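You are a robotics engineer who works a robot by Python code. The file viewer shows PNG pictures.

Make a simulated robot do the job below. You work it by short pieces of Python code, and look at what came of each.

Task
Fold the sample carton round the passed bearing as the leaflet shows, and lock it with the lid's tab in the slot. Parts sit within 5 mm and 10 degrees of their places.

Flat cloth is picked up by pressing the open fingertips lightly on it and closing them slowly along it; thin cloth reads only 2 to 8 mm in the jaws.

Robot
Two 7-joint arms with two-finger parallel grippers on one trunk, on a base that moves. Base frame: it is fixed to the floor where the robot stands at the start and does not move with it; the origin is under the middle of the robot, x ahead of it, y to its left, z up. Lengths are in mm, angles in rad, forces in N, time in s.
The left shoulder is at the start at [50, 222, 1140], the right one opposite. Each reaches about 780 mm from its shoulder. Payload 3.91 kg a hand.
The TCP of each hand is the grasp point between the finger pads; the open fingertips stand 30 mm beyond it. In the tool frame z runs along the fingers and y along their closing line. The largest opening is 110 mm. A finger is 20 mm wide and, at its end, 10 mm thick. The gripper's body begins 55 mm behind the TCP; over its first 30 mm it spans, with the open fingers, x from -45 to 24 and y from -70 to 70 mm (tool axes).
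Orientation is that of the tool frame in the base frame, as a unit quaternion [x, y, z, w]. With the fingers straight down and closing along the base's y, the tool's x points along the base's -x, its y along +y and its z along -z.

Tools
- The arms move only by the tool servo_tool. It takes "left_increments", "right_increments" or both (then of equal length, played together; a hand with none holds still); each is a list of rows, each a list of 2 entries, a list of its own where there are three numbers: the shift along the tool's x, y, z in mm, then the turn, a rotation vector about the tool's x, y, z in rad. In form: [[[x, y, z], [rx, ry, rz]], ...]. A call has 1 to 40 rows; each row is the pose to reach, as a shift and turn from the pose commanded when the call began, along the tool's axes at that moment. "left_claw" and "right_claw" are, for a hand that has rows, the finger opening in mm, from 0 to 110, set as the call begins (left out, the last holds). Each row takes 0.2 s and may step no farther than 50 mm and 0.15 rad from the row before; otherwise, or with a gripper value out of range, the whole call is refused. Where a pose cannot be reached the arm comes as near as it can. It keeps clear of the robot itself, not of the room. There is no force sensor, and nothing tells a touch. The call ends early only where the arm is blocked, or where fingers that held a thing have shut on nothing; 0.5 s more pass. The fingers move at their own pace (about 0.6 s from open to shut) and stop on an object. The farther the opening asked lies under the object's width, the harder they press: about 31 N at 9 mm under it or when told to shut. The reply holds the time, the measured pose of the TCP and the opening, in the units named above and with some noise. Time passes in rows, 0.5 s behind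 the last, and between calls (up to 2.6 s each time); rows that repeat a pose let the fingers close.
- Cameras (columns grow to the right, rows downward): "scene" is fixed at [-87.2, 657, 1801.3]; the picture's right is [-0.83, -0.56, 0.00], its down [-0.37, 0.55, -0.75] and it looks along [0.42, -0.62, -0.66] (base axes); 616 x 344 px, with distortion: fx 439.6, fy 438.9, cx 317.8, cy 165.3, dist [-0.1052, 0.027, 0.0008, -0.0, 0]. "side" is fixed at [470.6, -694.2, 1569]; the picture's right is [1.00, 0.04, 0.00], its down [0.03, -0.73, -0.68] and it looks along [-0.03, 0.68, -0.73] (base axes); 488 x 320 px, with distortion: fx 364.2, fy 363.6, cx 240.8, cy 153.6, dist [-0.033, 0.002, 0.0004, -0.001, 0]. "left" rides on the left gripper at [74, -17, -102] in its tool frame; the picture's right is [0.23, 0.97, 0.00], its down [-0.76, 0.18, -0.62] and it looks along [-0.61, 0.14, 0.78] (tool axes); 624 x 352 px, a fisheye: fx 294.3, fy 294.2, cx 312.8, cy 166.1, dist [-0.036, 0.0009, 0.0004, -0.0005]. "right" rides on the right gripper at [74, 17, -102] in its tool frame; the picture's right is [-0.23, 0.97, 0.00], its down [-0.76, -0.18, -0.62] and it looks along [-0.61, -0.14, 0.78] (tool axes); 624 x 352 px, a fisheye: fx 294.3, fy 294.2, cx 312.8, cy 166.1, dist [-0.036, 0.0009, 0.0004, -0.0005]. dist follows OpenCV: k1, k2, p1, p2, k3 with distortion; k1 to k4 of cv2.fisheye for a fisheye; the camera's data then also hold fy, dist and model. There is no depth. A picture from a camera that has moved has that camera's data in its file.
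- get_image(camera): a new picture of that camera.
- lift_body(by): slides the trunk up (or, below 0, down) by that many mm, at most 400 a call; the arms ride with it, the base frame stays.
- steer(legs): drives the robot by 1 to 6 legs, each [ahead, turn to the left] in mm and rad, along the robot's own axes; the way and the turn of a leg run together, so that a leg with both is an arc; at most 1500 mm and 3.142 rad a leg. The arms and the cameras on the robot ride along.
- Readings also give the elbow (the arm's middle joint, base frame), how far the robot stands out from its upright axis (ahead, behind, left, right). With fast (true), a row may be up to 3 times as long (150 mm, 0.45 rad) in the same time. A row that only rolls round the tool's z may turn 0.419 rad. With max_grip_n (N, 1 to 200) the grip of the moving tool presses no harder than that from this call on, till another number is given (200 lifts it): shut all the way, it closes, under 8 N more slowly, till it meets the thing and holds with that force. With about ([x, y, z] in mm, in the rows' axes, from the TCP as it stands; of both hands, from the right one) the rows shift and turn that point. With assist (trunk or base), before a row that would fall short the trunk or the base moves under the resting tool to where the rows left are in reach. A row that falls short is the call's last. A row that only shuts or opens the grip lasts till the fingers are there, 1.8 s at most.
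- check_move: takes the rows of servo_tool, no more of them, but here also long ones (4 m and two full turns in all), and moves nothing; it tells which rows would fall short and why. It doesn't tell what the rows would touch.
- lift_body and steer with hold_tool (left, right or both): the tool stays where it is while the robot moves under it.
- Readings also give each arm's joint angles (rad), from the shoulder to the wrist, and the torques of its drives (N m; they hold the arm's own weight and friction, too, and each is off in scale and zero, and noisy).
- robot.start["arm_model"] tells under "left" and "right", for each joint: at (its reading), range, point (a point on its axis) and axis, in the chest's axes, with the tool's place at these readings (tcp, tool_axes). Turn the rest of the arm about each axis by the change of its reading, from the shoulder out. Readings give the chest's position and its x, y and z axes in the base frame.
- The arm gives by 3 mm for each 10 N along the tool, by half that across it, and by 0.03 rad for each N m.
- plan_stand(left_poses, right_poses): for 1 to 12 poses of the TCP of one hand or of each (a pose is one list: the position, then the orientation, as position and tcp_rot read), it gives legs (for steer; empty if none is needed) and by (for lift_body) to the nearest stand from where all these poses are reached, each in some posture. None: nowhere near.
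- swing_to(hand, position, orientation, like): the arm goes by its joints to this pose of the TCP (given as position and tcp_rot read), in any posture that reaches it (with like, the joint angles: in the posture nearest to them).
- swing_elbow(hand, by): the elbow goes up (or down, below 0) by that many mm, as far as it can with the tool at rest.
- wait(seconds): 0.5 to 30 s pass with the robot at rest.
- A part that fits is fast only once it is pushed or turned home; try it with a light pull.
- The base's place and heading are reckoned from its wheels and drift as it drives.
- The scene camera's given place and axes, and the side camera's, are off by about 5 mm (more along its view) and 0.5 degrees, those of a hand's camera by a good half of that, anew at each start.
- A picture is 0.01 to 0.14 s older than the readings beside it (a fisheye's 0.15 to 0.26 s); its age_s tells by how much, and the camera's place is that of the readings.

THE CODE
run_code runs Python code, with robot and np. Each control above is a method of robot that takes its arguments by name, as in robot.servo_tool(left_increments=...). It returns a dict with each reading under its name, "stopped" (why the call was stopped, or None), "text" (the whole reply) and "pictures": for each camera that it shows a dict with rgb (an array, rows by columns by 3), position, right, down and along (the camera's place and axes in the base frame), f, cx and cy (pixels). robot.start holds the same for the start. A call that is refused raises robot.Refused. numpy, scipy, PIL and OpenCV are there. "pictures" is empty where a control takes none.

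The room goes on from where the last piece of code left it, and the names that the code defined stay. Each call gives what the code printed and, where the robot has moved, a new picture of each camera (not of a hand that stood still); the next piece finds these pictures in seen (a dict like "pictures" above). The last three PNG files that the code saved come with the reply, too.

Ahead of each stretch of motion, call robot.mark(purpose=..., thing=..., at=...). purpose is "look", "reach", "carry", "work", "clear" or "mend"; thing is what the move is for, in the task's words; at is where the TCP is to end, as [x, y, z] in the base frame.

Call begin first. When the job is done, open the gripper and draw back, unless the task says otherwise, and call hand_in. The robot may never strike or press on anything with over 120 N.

Request:
begin()

```text
The code runs in /workdir/runs/start0.
t: 0.0
left_position: [451.8, 211.5, 1152.3]
left_tcp_rot: [-0.001, 1.0, 0.0, 0.0]
left_opening: 109.9
left_joint angles: [1.869, 0.714, -1.326, 1.532, -1.34, 2.011, -2.243]
left_joint torques: [14.39, -0.67, 5.91, -0.31, -0.05, 0.21, 0.04]
left_elbow: [276.0, 404.0, 1214.2]
right_position: [260.1, -101.7, 1191.5]
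right_tcp_rot: [0.0, 1.0, 0.001, 0.0]
right_opening: 110.3
right_joint angles: [1.951, 0.522, -1.04, 2.037, -0.892, 2.002, -1.381]
right_joint torques: [8.85, -0.2, 4.03, -2.73, 0.0, 0.02, 0.03]
right_elbow: [292.3, -355.8, 1248.4]
trunk travel left (down, up): [-382.0, 100.0]
robot x, y, heading: [1.8, 4.0, -0.001]
stands out: [500.0, 293.0, 471.0, 424.0]
chest position: [-0.5, 1.0, 1139.7]
chest axes: [[1.0, 0.0, 0.0], [0.0, 1.0, 0.0], [0.0, 0.0, 1.0]]
at 0 s; pictures: scene, right, left, side
```

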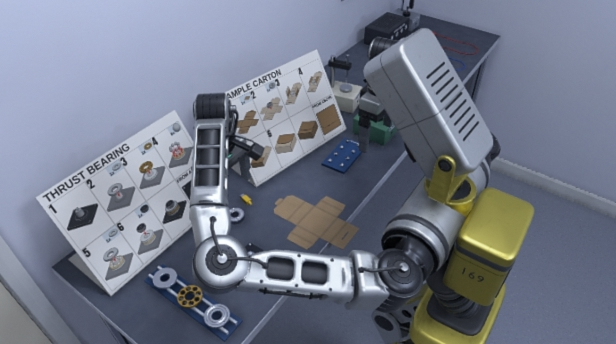

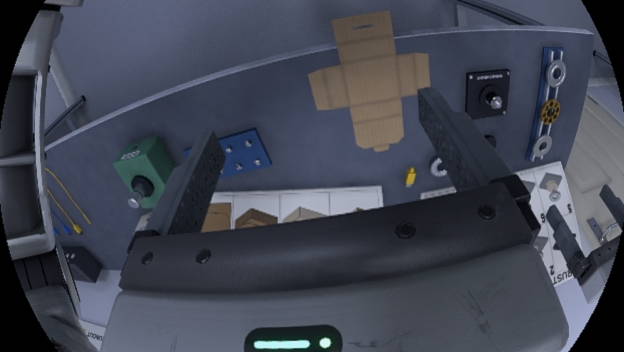

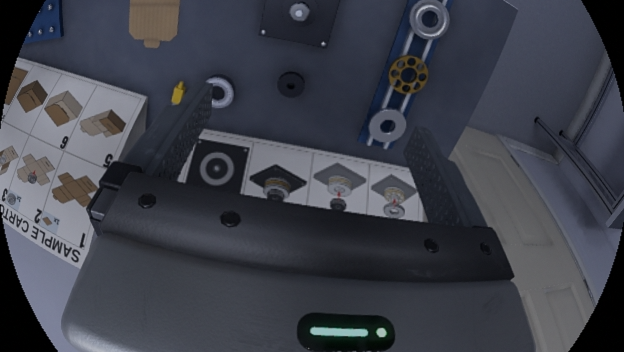

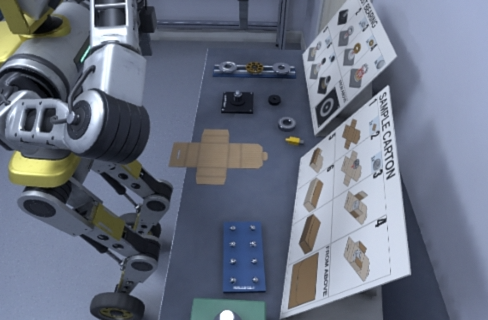

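```python
from PIL import Image
import cv2
print(robot.start.keys())
P=robot.start['pictures']
for k,v in P.items():
    print(k,{a:(b if a!='rgb' else b.shape) for a,b in v.items()})
def crop(img,box,s,name):
    im=Image.fromarray(img).crop(box); im=im.resize((int(im.width*s),int(im.height*s)),Image.LANCZOS); im.save(name)
crop(P['side']['rgb'],(270,70,430,320),5,'a.png')
crop(P['scene']['rgb'],(200,40,380,260),6,'b.png')
crop(P['left']['rgb'],(0,0,260,280),4,'c.png')
print(robot.start['arm_model'])
```

```text
dict_keys(['stopped', 'text', 't', 'left_position', 'left_tcp_rot', 'left_opening', 'left_joint angles', 'left_joint torques', 'left_elbow', 'right_position', 'right_tcp_rot', 'right_opening', 'right_joint angles', 'right_joint torques', 'right_elbow', 'trunk travel left (down, up)', 'robot x, y, heading', 'stands out', 'chest position', 'chest axes', 'pictures', 'arm_model'])
scene {'position': array([ -87.2,  657. , 1801.3]), 'right': array([-0.8277, -0.5612,  0.    ]), 'down': array([-0.3731,  0.5503, -0.747 ]), 'along': array([ 0.4192, -0.6183, -0.6649]), 'f': 439.6, 'cx': 317.8, 'cy': 165.3, 'fy': 438.9, 'dist': array([-0.1052,  0.027 ,  0.0008, -0.    ,  0.    ]), 'model': 'radial', 'age_s': 0.123, 'rgb': (344, 616, 3)}
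right {'position': array([ 184.8,  -82.9, 1294. ]), 'right': array([2.282e-01, 9.736e-01, 4.000e-04]), 'down': array([ 0.7608, -0.1785,  0.6239]), 'along': array([ 0.6075, -0.1421, -0.7815]), 'f': 294.3, 'cx': 312.8, 'cy': 166.1, 'fy': 294.2, 'dist': array([-0.036 ,  0.0009,  0.0004, -0.0005]), 'model': 'fisheye', 'age_s': 0.242, 'rgb': (352, 624, 3)}
left {'position': array([ 379.4,  194.9, 1253.8]), 'right': array([-2.269e-01,  9.739e-01, -6.000e-04]), 'down': array([0.7612, 0.1777, 0.6236]), 'along': array([ 0.6074,  0.1411, -0.7817]), 'f': 294.3, 'cx': 312.8, 'cy': 166.1, 'fy': 294.2, 'dist': array([-0.036 ,  0.0009,  0.0004, -0.0005]), 'model': 'fisheye', 'age_s': 0.251, 'rgb': (352, 624, 3)}
side {'position': array([ 470.6, -694.2, 1569. ]), 'right': array([0.9993, 0.0377, 0.    ]), 'down': array([ 0.0275, -0.7288, -0.6842]), 'along': array([-0.0258,  0.6837, -0.7293]), 'f': 364.2, 'cx': 240.8, 'cy': 153.6, 'fy': 363.6, 'dist': array([-0.033 ,  0.002 ,  0.0004, -0.001 ,  0.    ]), 'model': 'radial', 'age_s': 0.082, 'rgb': (320, 488, 3)}
{'left': {'at': [1.86907, 0.71436, -1.32715, 1.53275, -1.34094, 2.00992, -2.24205], 'range': [[-1.15192, 2.96706], [-0.40143, 2.56563], [-2.56563, 2.56563], [0.03491, 2.51327], [-2.86234, 2.86234], [-2.00713, 2.00713], [-3.00197, 3.00197]], 'point': [[50.0, 157.8, 0.0], [50.0, 222.2, 0.0], [114.5, 280.7, 19.8], [275.7, 402.5, 74.4], [341.7, 351.0, 117.7], [452.1, 212.3, 201.1], [452.1, 212.3, 146.1]], 'axis': [[0.0, -1.0, 0.0], [-0.2938, 0.0, 0.9559], [-0.7222, -0.6551, -0.222], [0.4362, -0.1823, -0.8812], [-0.5639, 0.7078, -0.4256], [0.7822, 0.623, -0.0003], [0.0, 0.0006, 1.0]], 'slides': [False, False, False, False, False, False, False], 'tcp': [452.1, 212.2, 11.1], 'tool_axes': [[-1.0, -0.0014, 0.0], [-0.0014, 1.0, -0.0006], [0.0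, -0.0006, -1.0]]}, 'right': {'at': [1.95215, 0.5222, -1.04039, 2.03593, -0.89204, 2.00154, -1.38021], 'range': [[-1.15192, 2.96706], [-0.40143, 2.56563], [-2.56563, 2.56563], [0.03491, 2.51327], [-2.86234, 2.86234], [-2.00713, 2.00713], [-3.00197, 3.00197]], 'point': [[50.0, -157.8, 0.0], [50.0, -222.2, 0.0], [121.8, -266.8, 28.8], [293.6, -355.7, 108.6], [294.0, -275.8, 158.5], [260.3, -101.1, 240.4], [260.3, -101.0, 185.4]], 'axis': [[0.0, -1.0, 0.0], [0.3722, 0.0, -0.9282], [0.8044, -0.4988, 0.3226], [-0.5553, -0.4385, 0.7067], [-0.1722, 0.8919, 0.4181], [-0.9819, -0.1893, -0.0006], [0.0004, 0.0008, -1.0]], 'slides': [False, False, False, False, False, False, False], 'tcp': [260.4, -100.9, 50.4], 'tool_axes': [[-1.0, 0.0001, -0.0004], [0.0001, 1.0, 0.0008], [0.0004, 0.0008, -1.0]]}}
at 0 s; pictures: a.png, b.png, c.png
```

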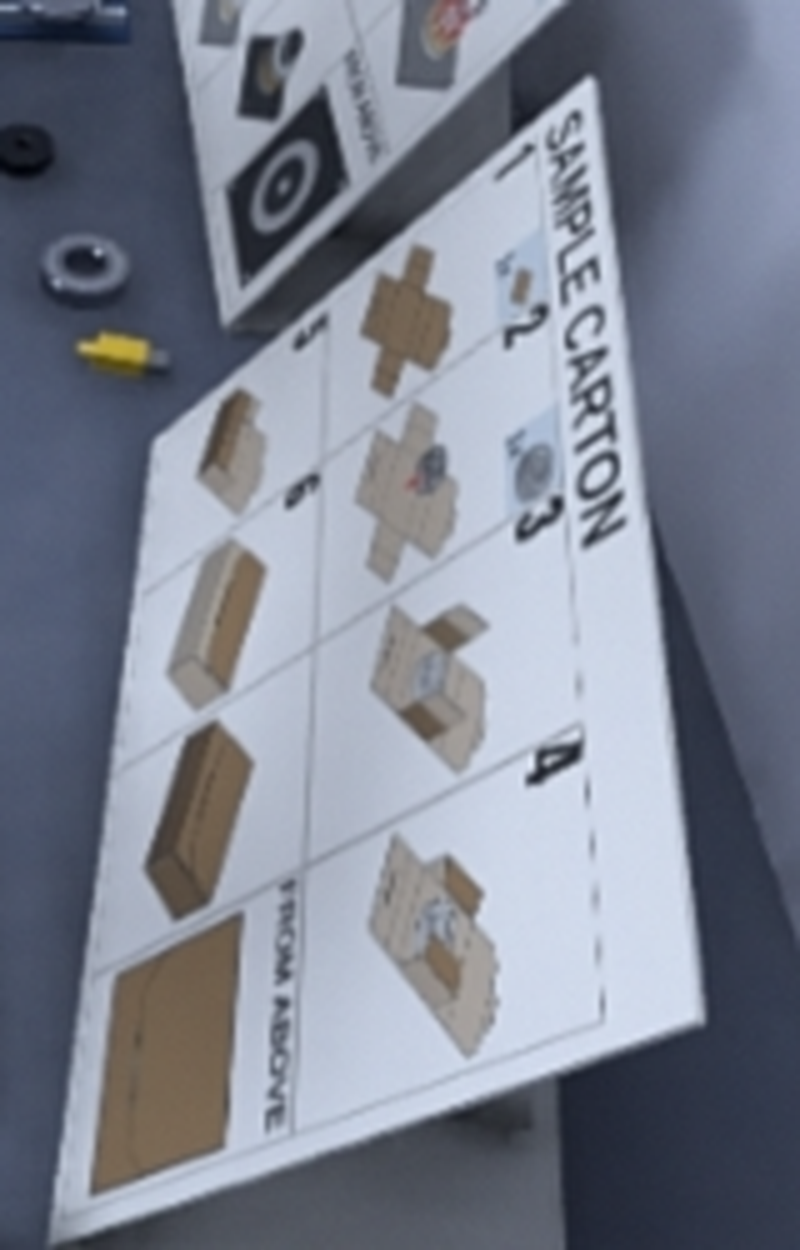

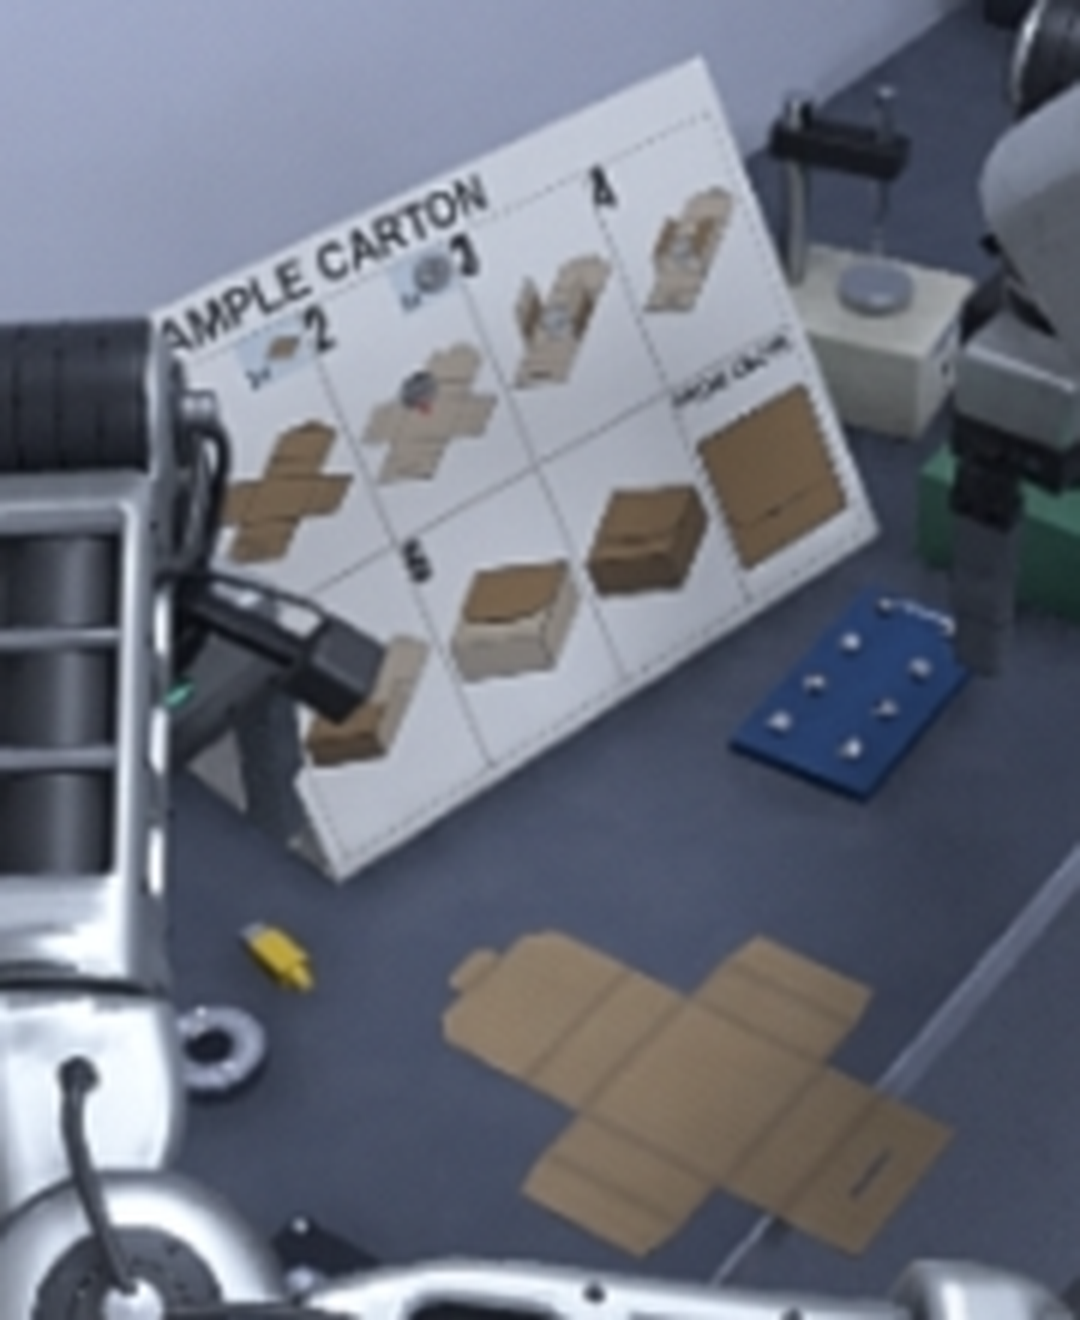

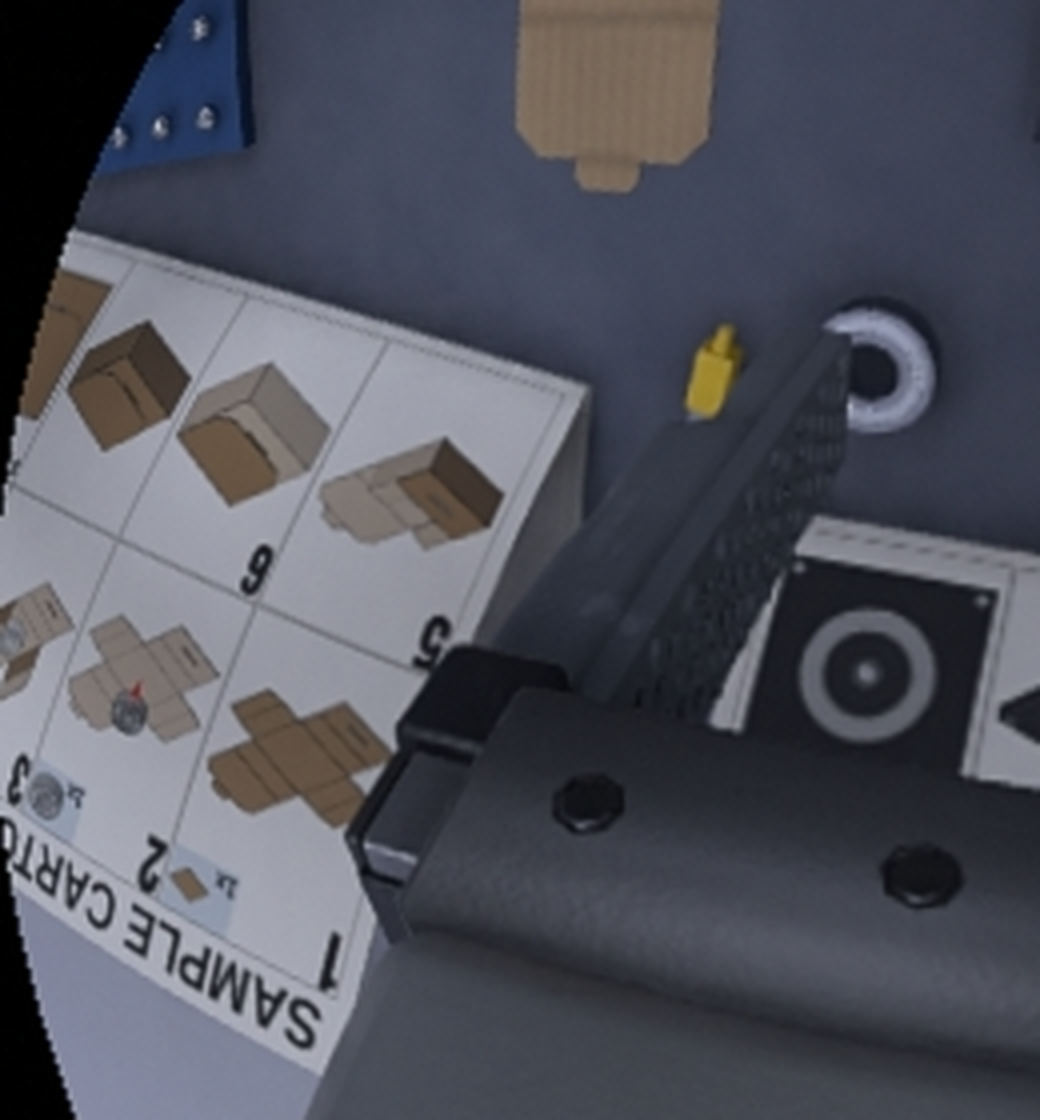

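```python
from scipy.spatial.transform import Rotation as Rot, Slerp
from scipy.optimize import least_squares
def proj(c,X):
    X=np.atleast_2d(np.asarray(X,float))
    R=np.array([c['right'],c['down'],c['along']]); p=(X-c['position'])@R.T
    d=c['dist']
    if c['model']=='fisheye':
        r=np.hypot(p[:,0],p[:,1]); th=np.arctan2(r,p[:,2])
        td=th*(1+d[0]*th**2+d[1]*th**4+d[2]*th**6+d[3]*th**8)
        x=p[:,0]/np.maximum(r,1e-9)*td; y=p[:,1]/np.maximum(r,1e-9)*td
    else:
        a=p[:,0]/p[:,2]; b=p[:,1]/p[:,2]; r2=a*a+b*b
        k=1+d[0]*r2+d[1]*r2**2+d[4]*r2**3
        x=a*k+2*d[2]*a*b+d[3]*(r2+2*a*a); y=b*k+d[2]*(r2+2*b*b)+2*d[3]*a*b
    return np.c_[c['f']*x+c['cx'],c['fy']*y+c['cy']]
def ray(c,uv):
    K=np.array([[c['f'],0,c['cx']],[0,c['fy'],c['cy']],[0,0,1.]])
    if c['model']=='fisheye':
        x=(uv[0]-c['cx'])/c['f']; y=(uv[1]-c['cy'])/c['fy']; td=np.hypot(x,y); th=td; d=c['dist']
        for i in range(20): th=td/(1+d[0]*th**2+d[1]*th**4+d[2]*th**6+d[3]*th**8)
        v=np.array([x/td*np.sin(th),y/td*np.sin(th),np.cos(th)])
    else:
        q=cv2.undistortPoints(np.array([[uv]],float),K,np.array(c['dist'],float))[0,0]; v=np.array([q[0],q[1],1])
    R=np.array([c['right'],c['down'],c['along']]); v=R.T@v
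    return v/np.linalg.norm(v)
def onz(c,uv,z):
    v=ray(c,uv); return c['position']+v*(z-c['position'][2])/v[2]
def tri(obs):
    A=np.zeros((3,3)); b=np.zeros(3)
    for c,uv in obs:
        v=ray(c,uv); M=np.eye(3)-np.outer(v,v); A+=M; b+=M@c['position']
    X=np.linalg.solve(A,b)
    return X,[np.round(proj(c,X)[0]-uv,1) for c,uv in obs]
def avg(cam,n=6):
    ims=[robot.get_image(camera=cam)['pictures'][cam] for i in range(n)]
    c=dict(ims[-1]); c['rgb']=np.clip(np.mean([i['rgb'].astype(float) for i in ims],0),0,255).astype(np.uint8)
    for k in ['position','right','down','along']: c[k]=np.mean([i[k] for i in ims],0)
    return c
def ortho(c,x0,x1,y0,y1,z,s=3):
    # up = +x, left = +y
    xs=x1-(np.arange(int((x1-x0)*s))+.5)/s; ys=y1-(np.arange(int((y1-y0)*s))+.5)/s
    Y,X=np.meshgrid(ys,xs); uv=proj(c,np.c_[X.ravel(),Y.ravel(),np.full(X.size,z)]).astype(np.float32)
    return cv2.remap(c['rgb'],uv[:,0].reshape(X.shape),uv[:,1].reshape(X.shape),cv2.INTER_CUBIC)
C0={k:avg(k,8) for k in ['scene','side','left','right']}
crop(C0['right']['rgb'],(290,0,470,200),6,'a.png')
crop(C0['side']['rgb'],(160,105,320,200),8,'b.png')
crop(C0['scene']['rgb'],(220,180,370,260),8,'c.png')
```

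```text
at 0 s; pictures: a.png, b.png, c.png
```

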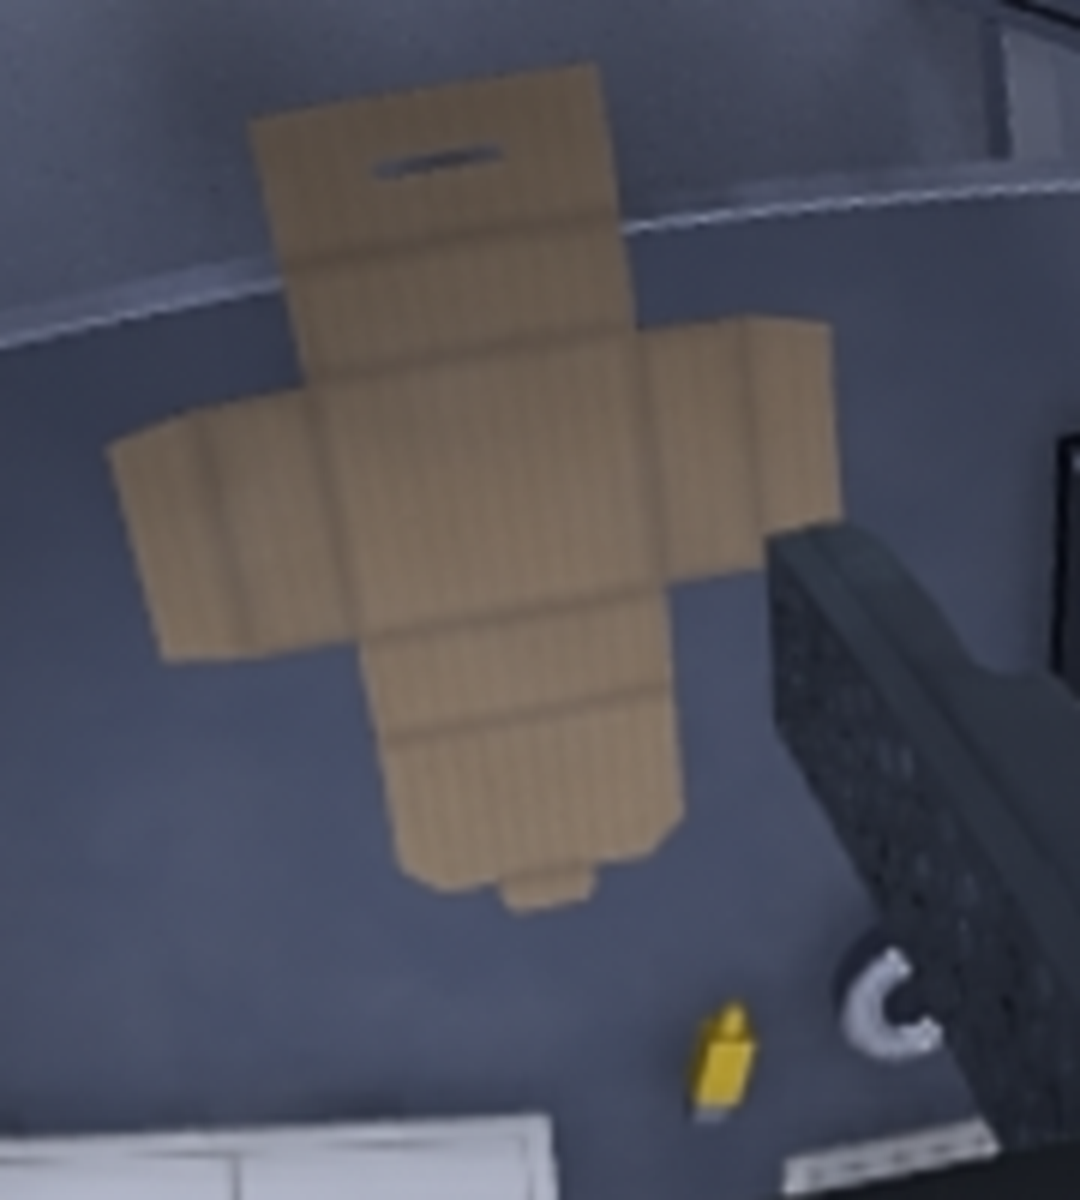

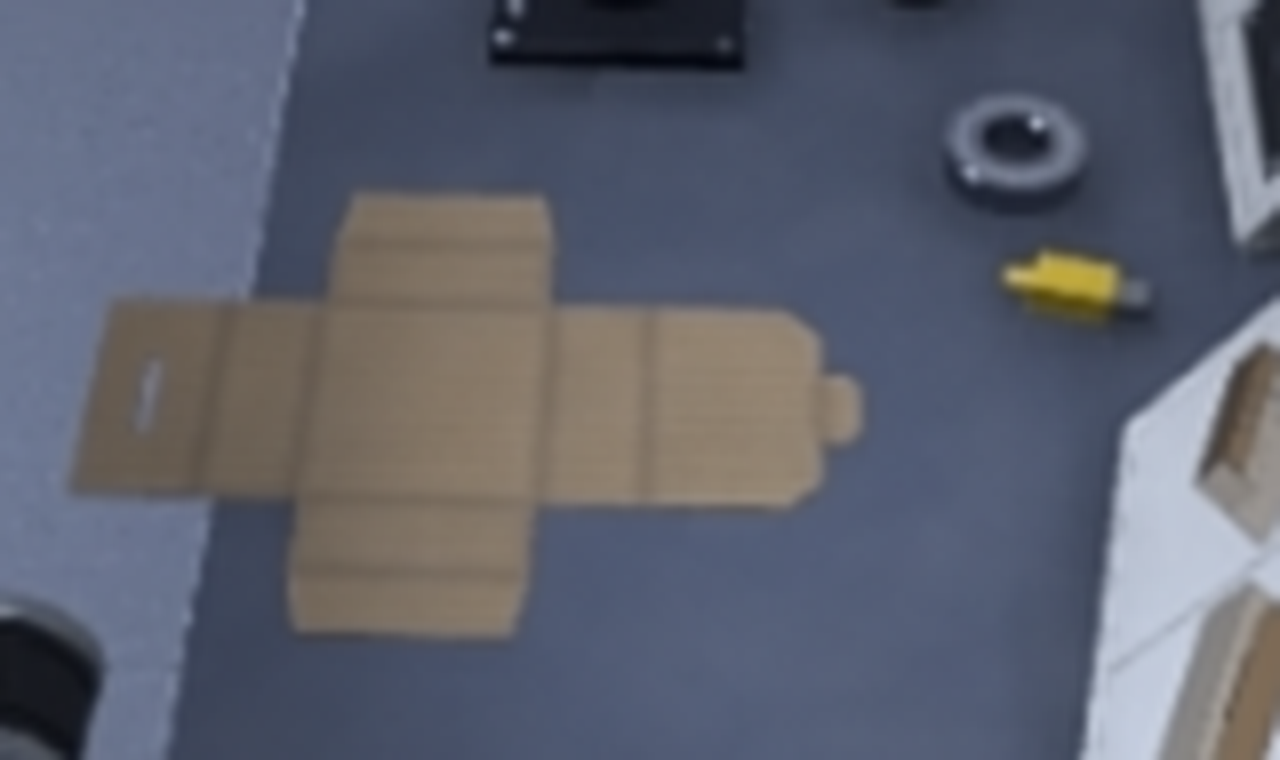

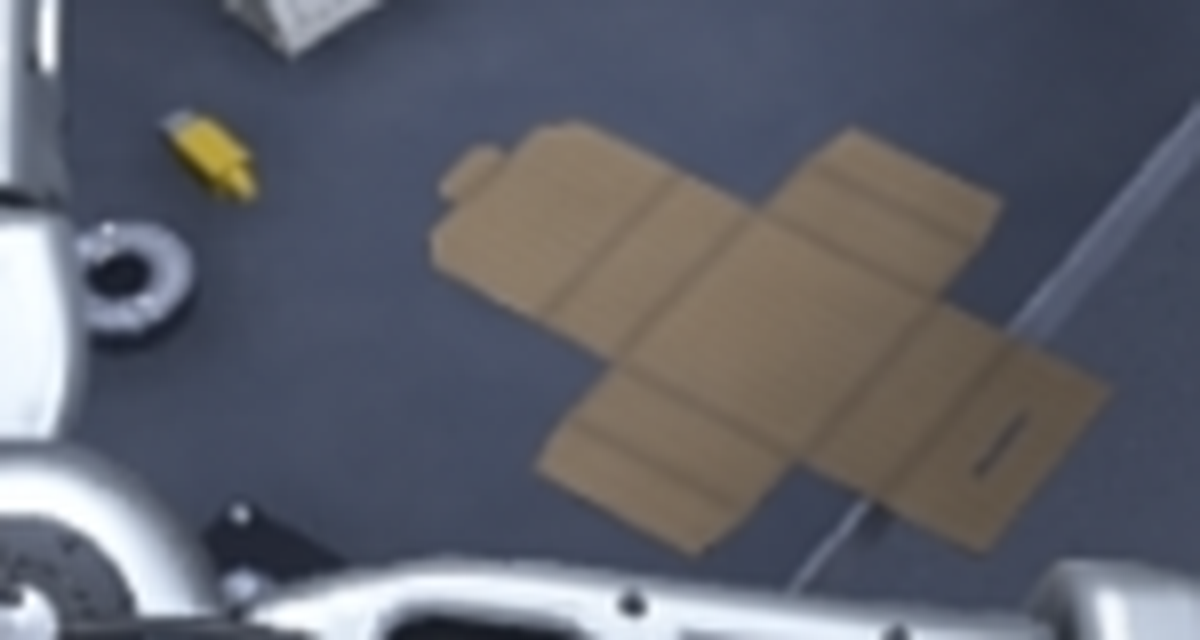

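```python
def U(box,s,p): return np.array([box[0]+p[0]/s-.5,box[1]+p[1]/s-.5])
r=lambda *p:(C0['right'],U((290,0),6,p)); sd=lambda *p:(C0['side'],U((160,105),8,p)); sc=lambda *p:(C0['scene'],U((220,180),8,p))
pts={'slotflap R':[r(249,122),sd(68,492),sc(1116,388)],
'slotflap L':[r(597,62),sd(110,298),sc(985,556)],
'base near R':[r(307,388),sd(296,497),sc(940,297)],
'base near L':[r(637,330),sd(326,302),sc(798,461)],
'base far R':[r(358,640),sd(539,503),sc(757,208)],
'base far L':[r(665,585),sd(553,308),sc(612,361)],
'Rflap near':[r(106,450),sd(292,633),sc(1005,201)],
'Rflap far':[r(163,663),sd(515,638),sc(852,125)],
'Lflap near':[r(830,323),sd(355,192),sc(697,557)],
}
for k,o in pts.items():
    X,e=tri(o); print(k,X.round(1),e)
```

```text
slotflap R [262.9 -73.3 853.4] [array([ 0.2, -1.5]), array([ 2.4, -0.4]), array([ 1.6, -0.1])]
slotflap L [261.9  15.6 854.1] [array([ 0.3, -1.3]), array([ 2.2, -0.3]), array([ 1.7, -0.1])]
base near R [336.8 -73.5 854.4] [array([ 0.3, -1.3]), array([ 2. , -0.4]), array([ 1.4, -0.1])]
base near L [336.6  16.5 853.7] [array([ 0.8, -1.1]), array([ 2. , -0.3]), array([ 1.7, -0.1])]
base far R [415.2 -72.8 853.7] [array([ 0.8, -0.4]), array([ 1.7, -0.3]), array([1.5, 0.1])]
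base far L [414.9  16.7 853.8] [array([ 0.9, -0.4]), array([ 1.8, -0.3]), array([1.8, 0.2])]
Rflap near [ 342.6 -128.4  853. ] [array([ 0.2, -1.5]), array([ 2.3, -0.5]), array([ 1.5, -0.2])]
Rflap far [ 410.7 -128.3  853.1] [array([ 0.4, -0.4]), array([ 1.5, -0.4]), array([1.3, 0.1])]
Lflap near [341.   70.8 855.5] [array([ 0.8, -1.2]), array([ 1.9, -0.2]), array([ 1.7, -0.1])]
at 0 s; pictures: none, as the robot has not moved
```

```python
def grid(im,x0,x1,y0,y1,s,step=20):
    im=im.copy()
    for x in range(int(np.ceil(x0/step)*step),int(x1),step):
        v=int((x1-x)*s); cv2.line(im,(0,v),(12,v),(255,255,0),1); cv2.putText(im,str(x),(14,v+4),0,.4,(255,255,0),1)
        for y in range(int(np.ceil(y0/step)*step),int(y1),step):
            cv2.circle(im,(int((y1-y)*s),v),1,(0,255,255),-1)
    for y in range(int(np.ceil(y0/step)*step),int(y1),step):
        u=int((y1-y)*s); cv2.line(im,(u,0),(u,12),(255,255,0),1); cv2.putText(im,str(y),(u-12,24),0,.4,(255,255,0),1)
    return im
def og(c,x0,x1,y0,y1,z,s,name,gain=1.5,step=20):
    im=ortho(c,x0,x1,y0,y1,z,s); im=np.clip(im*float(gain),0,255).astype(np.uint8)
    Image.fromarray(grid(im,x0,x1,y0,y1,s,step)).save(name)
og(C0['right'],240,640,-160,140,853.5,3,'a.png')
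og(C0['side'],240,640,-160,140,853.5,3,'b.png')
og(C0['left'],240,640,-160,340,853.5,2.5,'c.png')
```

```text
at 0 s; pictures: a.png, b.png, c.png
```

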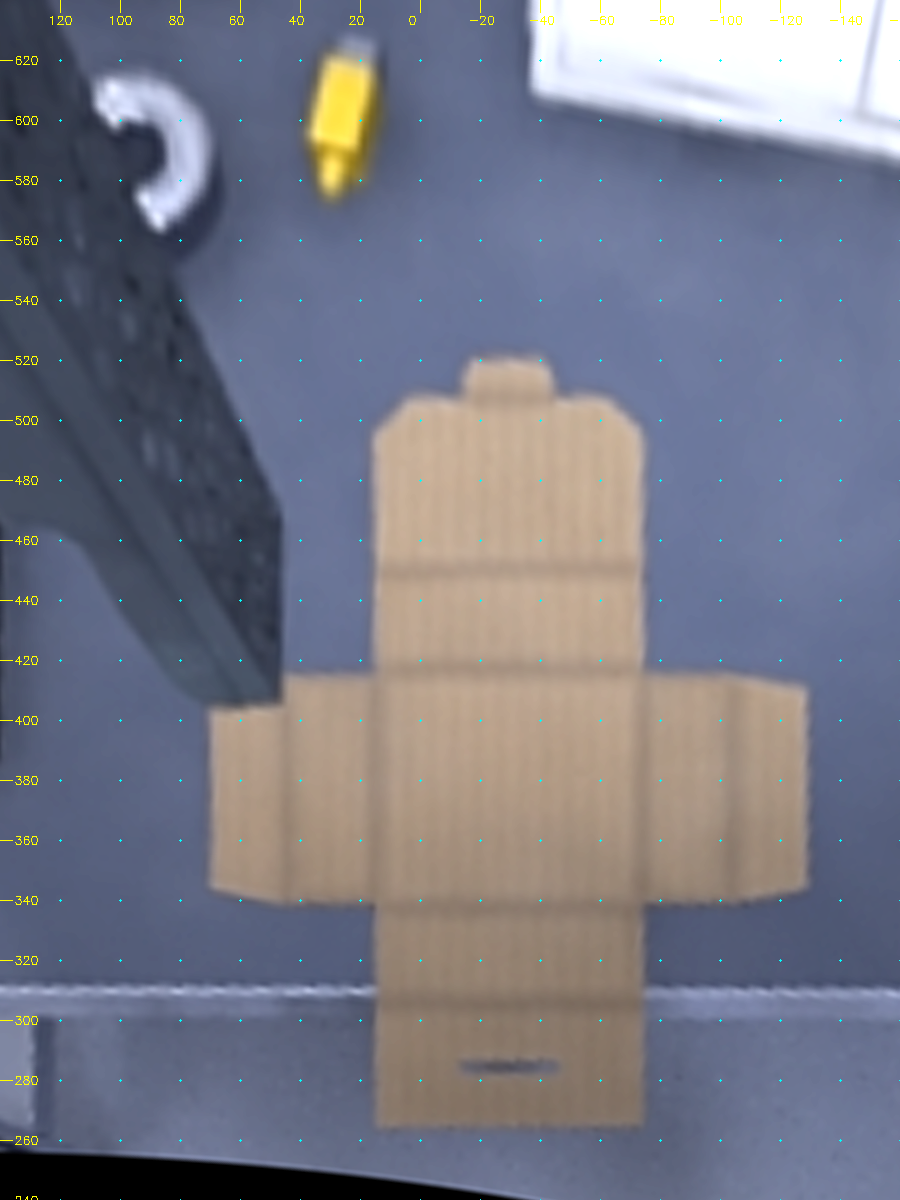

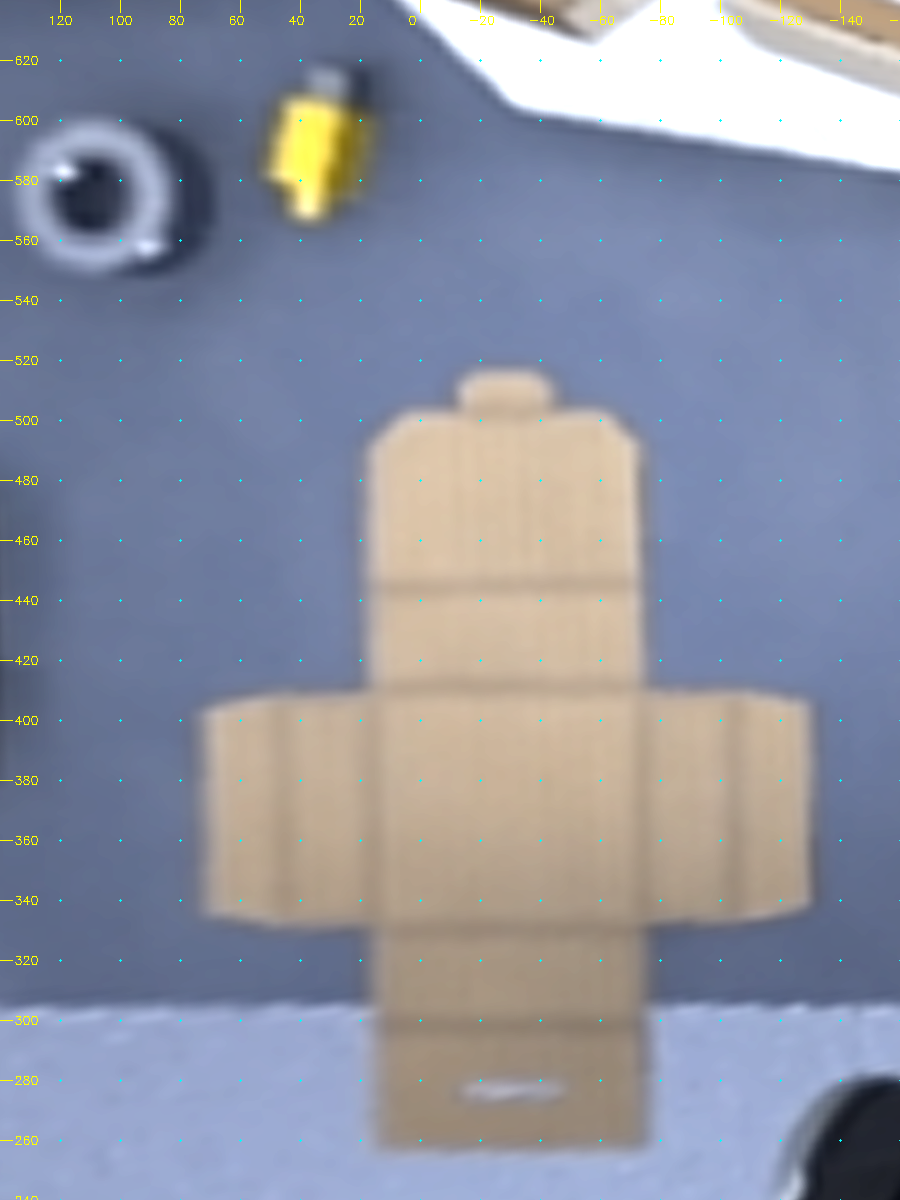

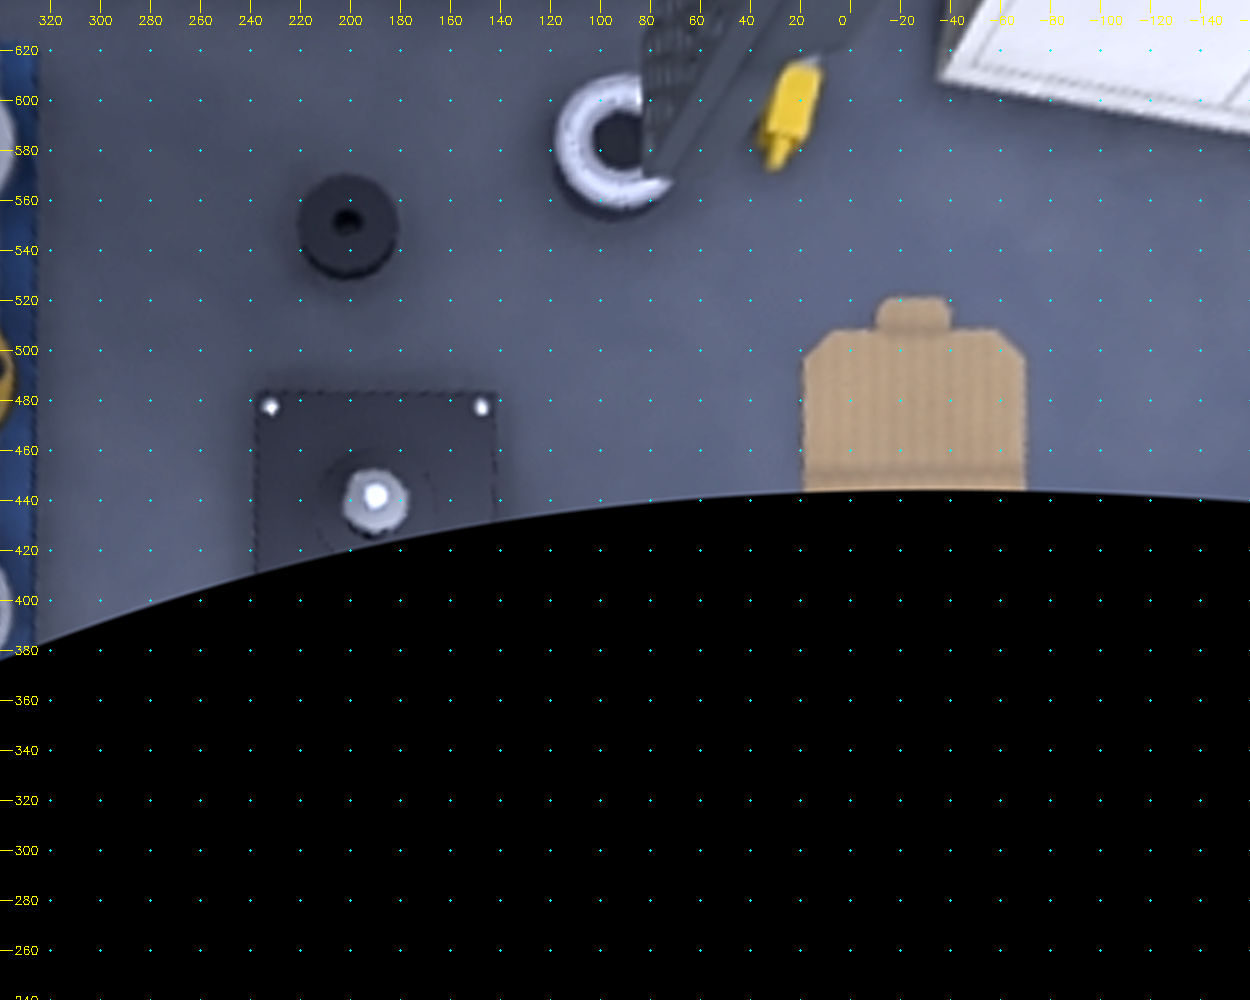

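```python
sd2=lambda *p:(C0['side'],U((270,70),5,p)); sc2=lambda *p:(C0['scene'],U((200,40),6,p))
LP={}
for k,o in {'BL':[sd2(152,440),sc2(338,882)],'BR':[sd2(48,1245),sc2(880,530)],'TR':[sd2(705,1022),sc2(697,55)]}.items():
    LP[k],e=tri(o); print(k,LP[k].round(),e)
def rect(c,O,ex,ey,W,H):
    a,b=np.meshgrid((np.arange(W)+.5)/W,(np.arange(H)+.5)/H)
    X=O+a.reshape(-1,1)*ex+b.reshape(-1,1)*ey; uv=proj(c,X).astype(np.float32)
    return cv2.remap(c['rgb'],uv[:,0].reshape(H,W),uv[:,1].reshape(H,W),cv2.INTER_LANCZOS4)
ex=LP['BR']-LP['BL']; ey=LP['BR']-LP['TR']; O=LP['BL']-ey
print(np.linalg.norm(ex),np.linalg.norm(ey))
for k,n in [('side','a.png'),('scene','b.png'),('left','c.png')]:
    Image.fromarray(rect(C0[k],O,ex,ey,1400,int(1400*np.linalg.norm(ey)/np.linalg.norm(ex)))).save(n)
```

```text
BL [606. -33. 857.] [array([ 1.2, -0.6]), array([1. , 0.6])]
BR [ 537. -449.  854.] [array([ 1.3, -0.6]), array([0.7, 0.2])]
TR [ 689. -475. 1111.] [array([ 0.5, -0.2]), array([0.2, 0.1])]
422.3008965448625 300.0500976129031
at 0 s; pictures: a.png, b.png, c.png
```

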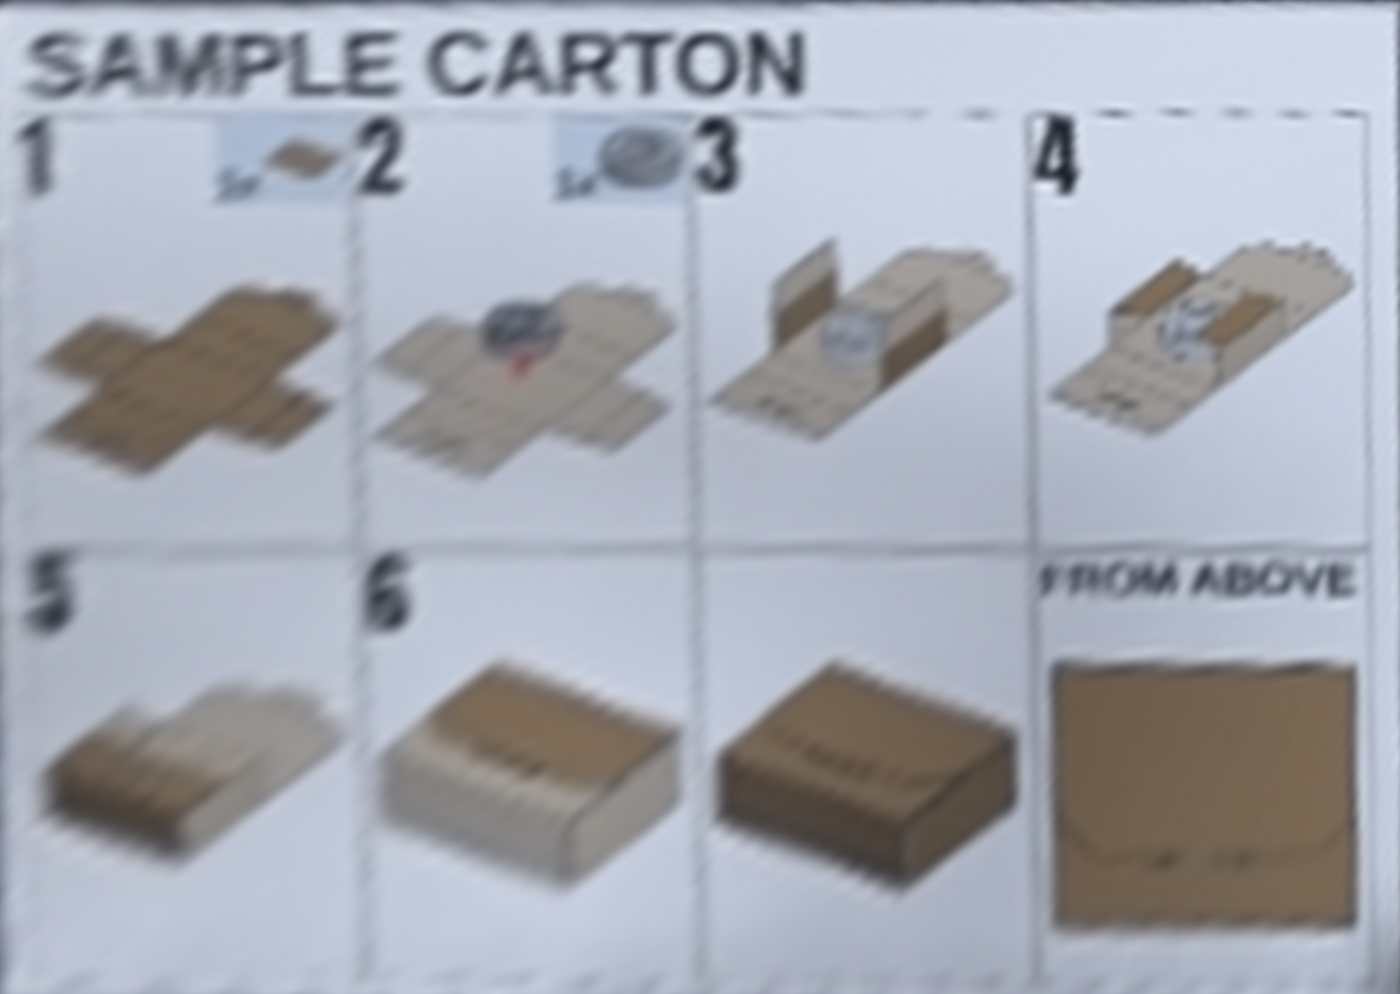

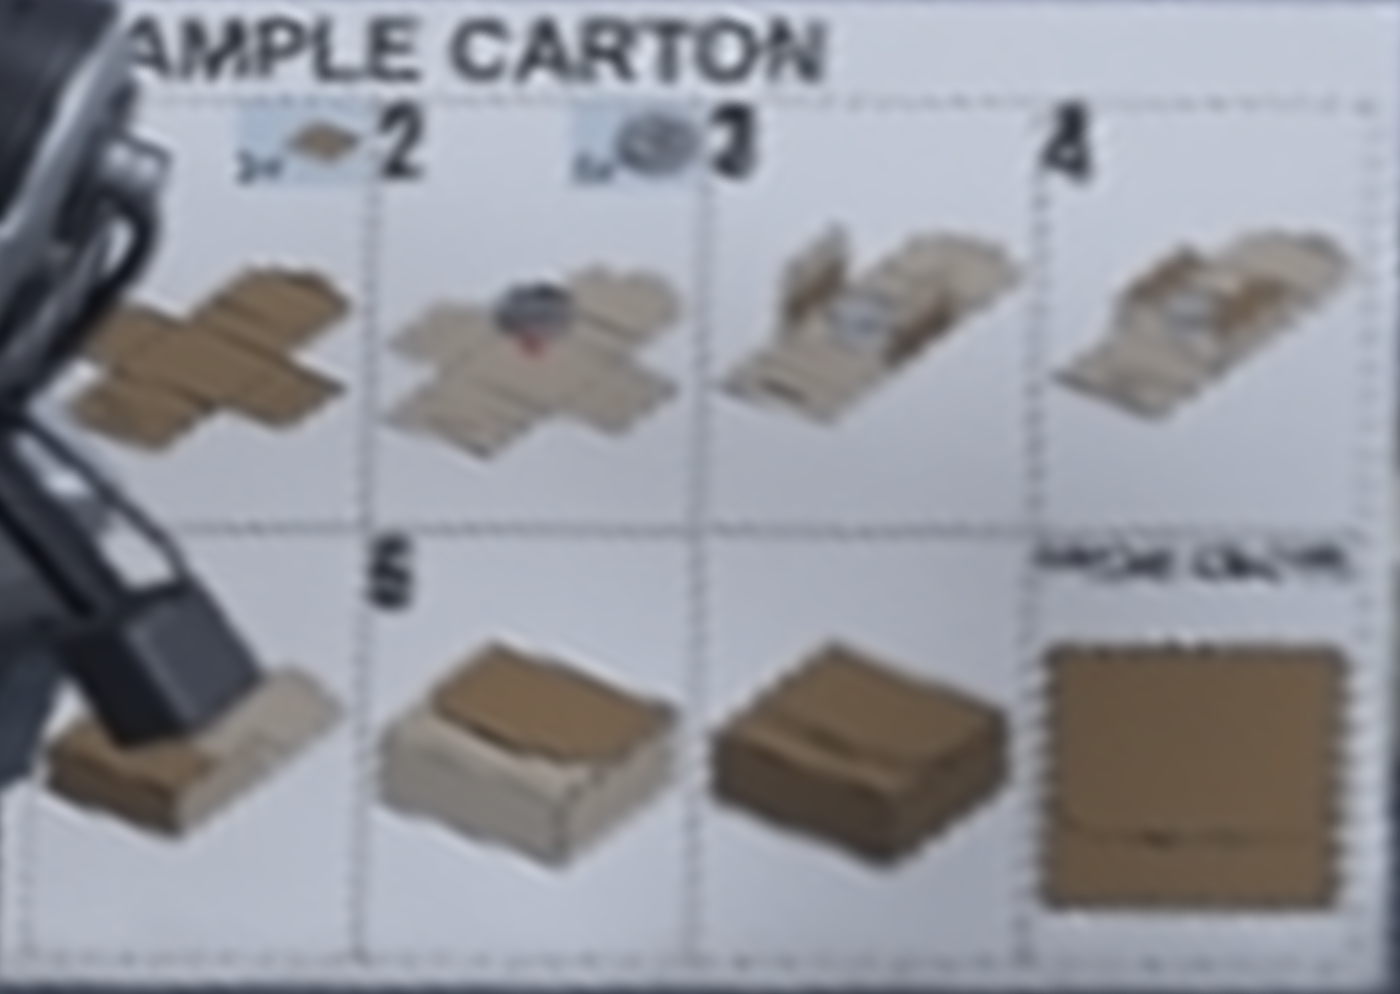

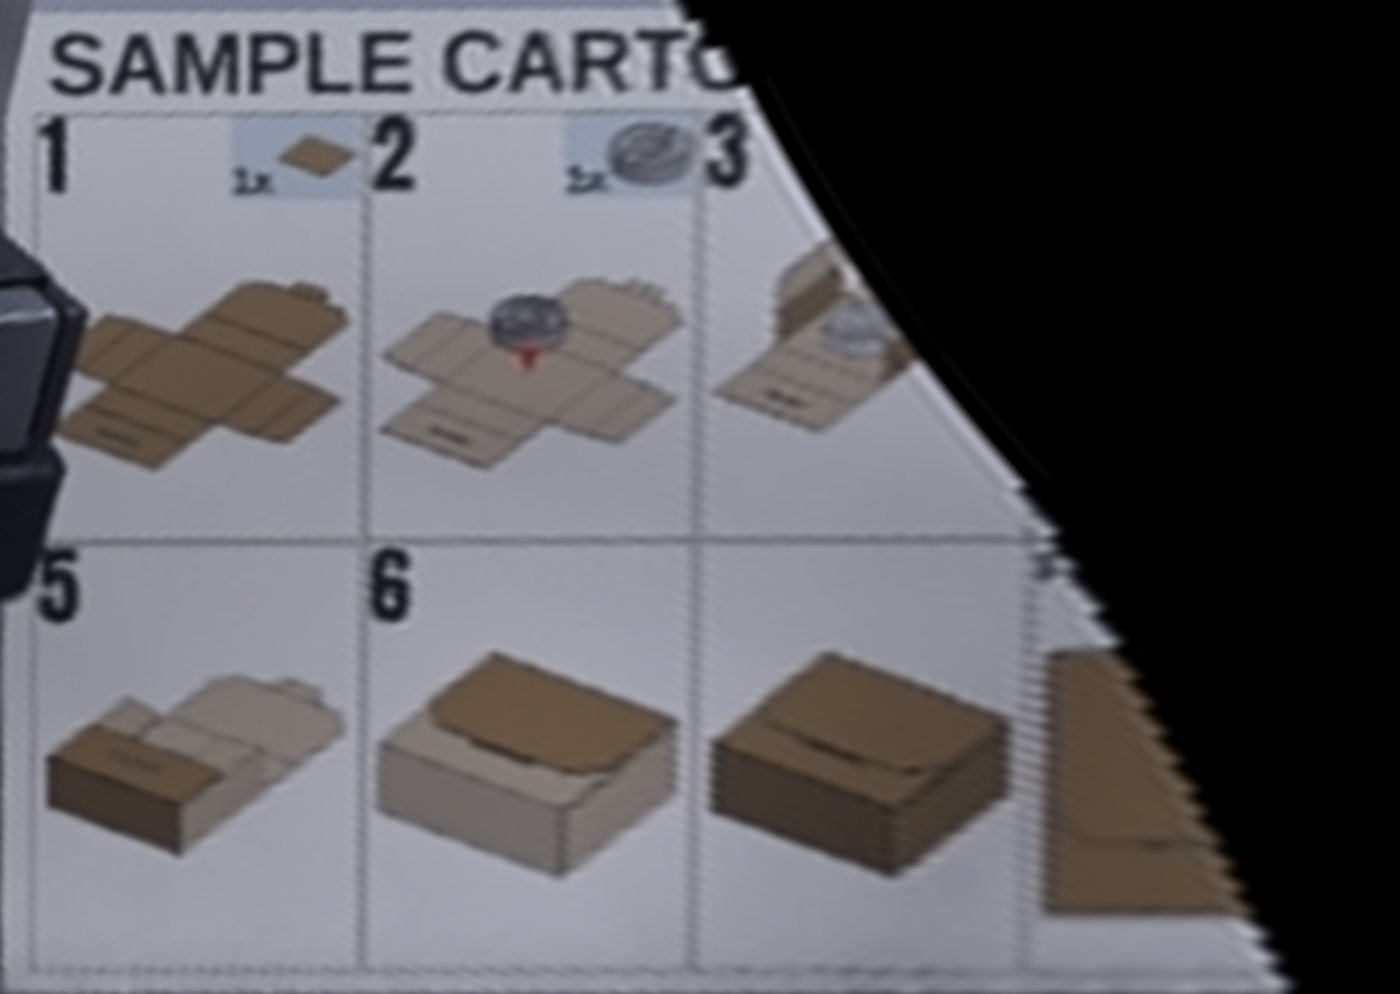

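```python
def cropg(img,box,s,name,g=0.6):
    crop((255*(img/255.)**g).astype(np.uint8),box,s,name)
cropg(C0['right']['rgb'],(400,70,550,230),6,'a.png')
cropg(C0['right']['rgb'],(520,160,624,310),7,'b.png')
cropg(C0['scene']['rgb'],(330,20,440,170),7,'c.png')
```

```text
at 0 s; pictures: a.png, b.png, c.png
```

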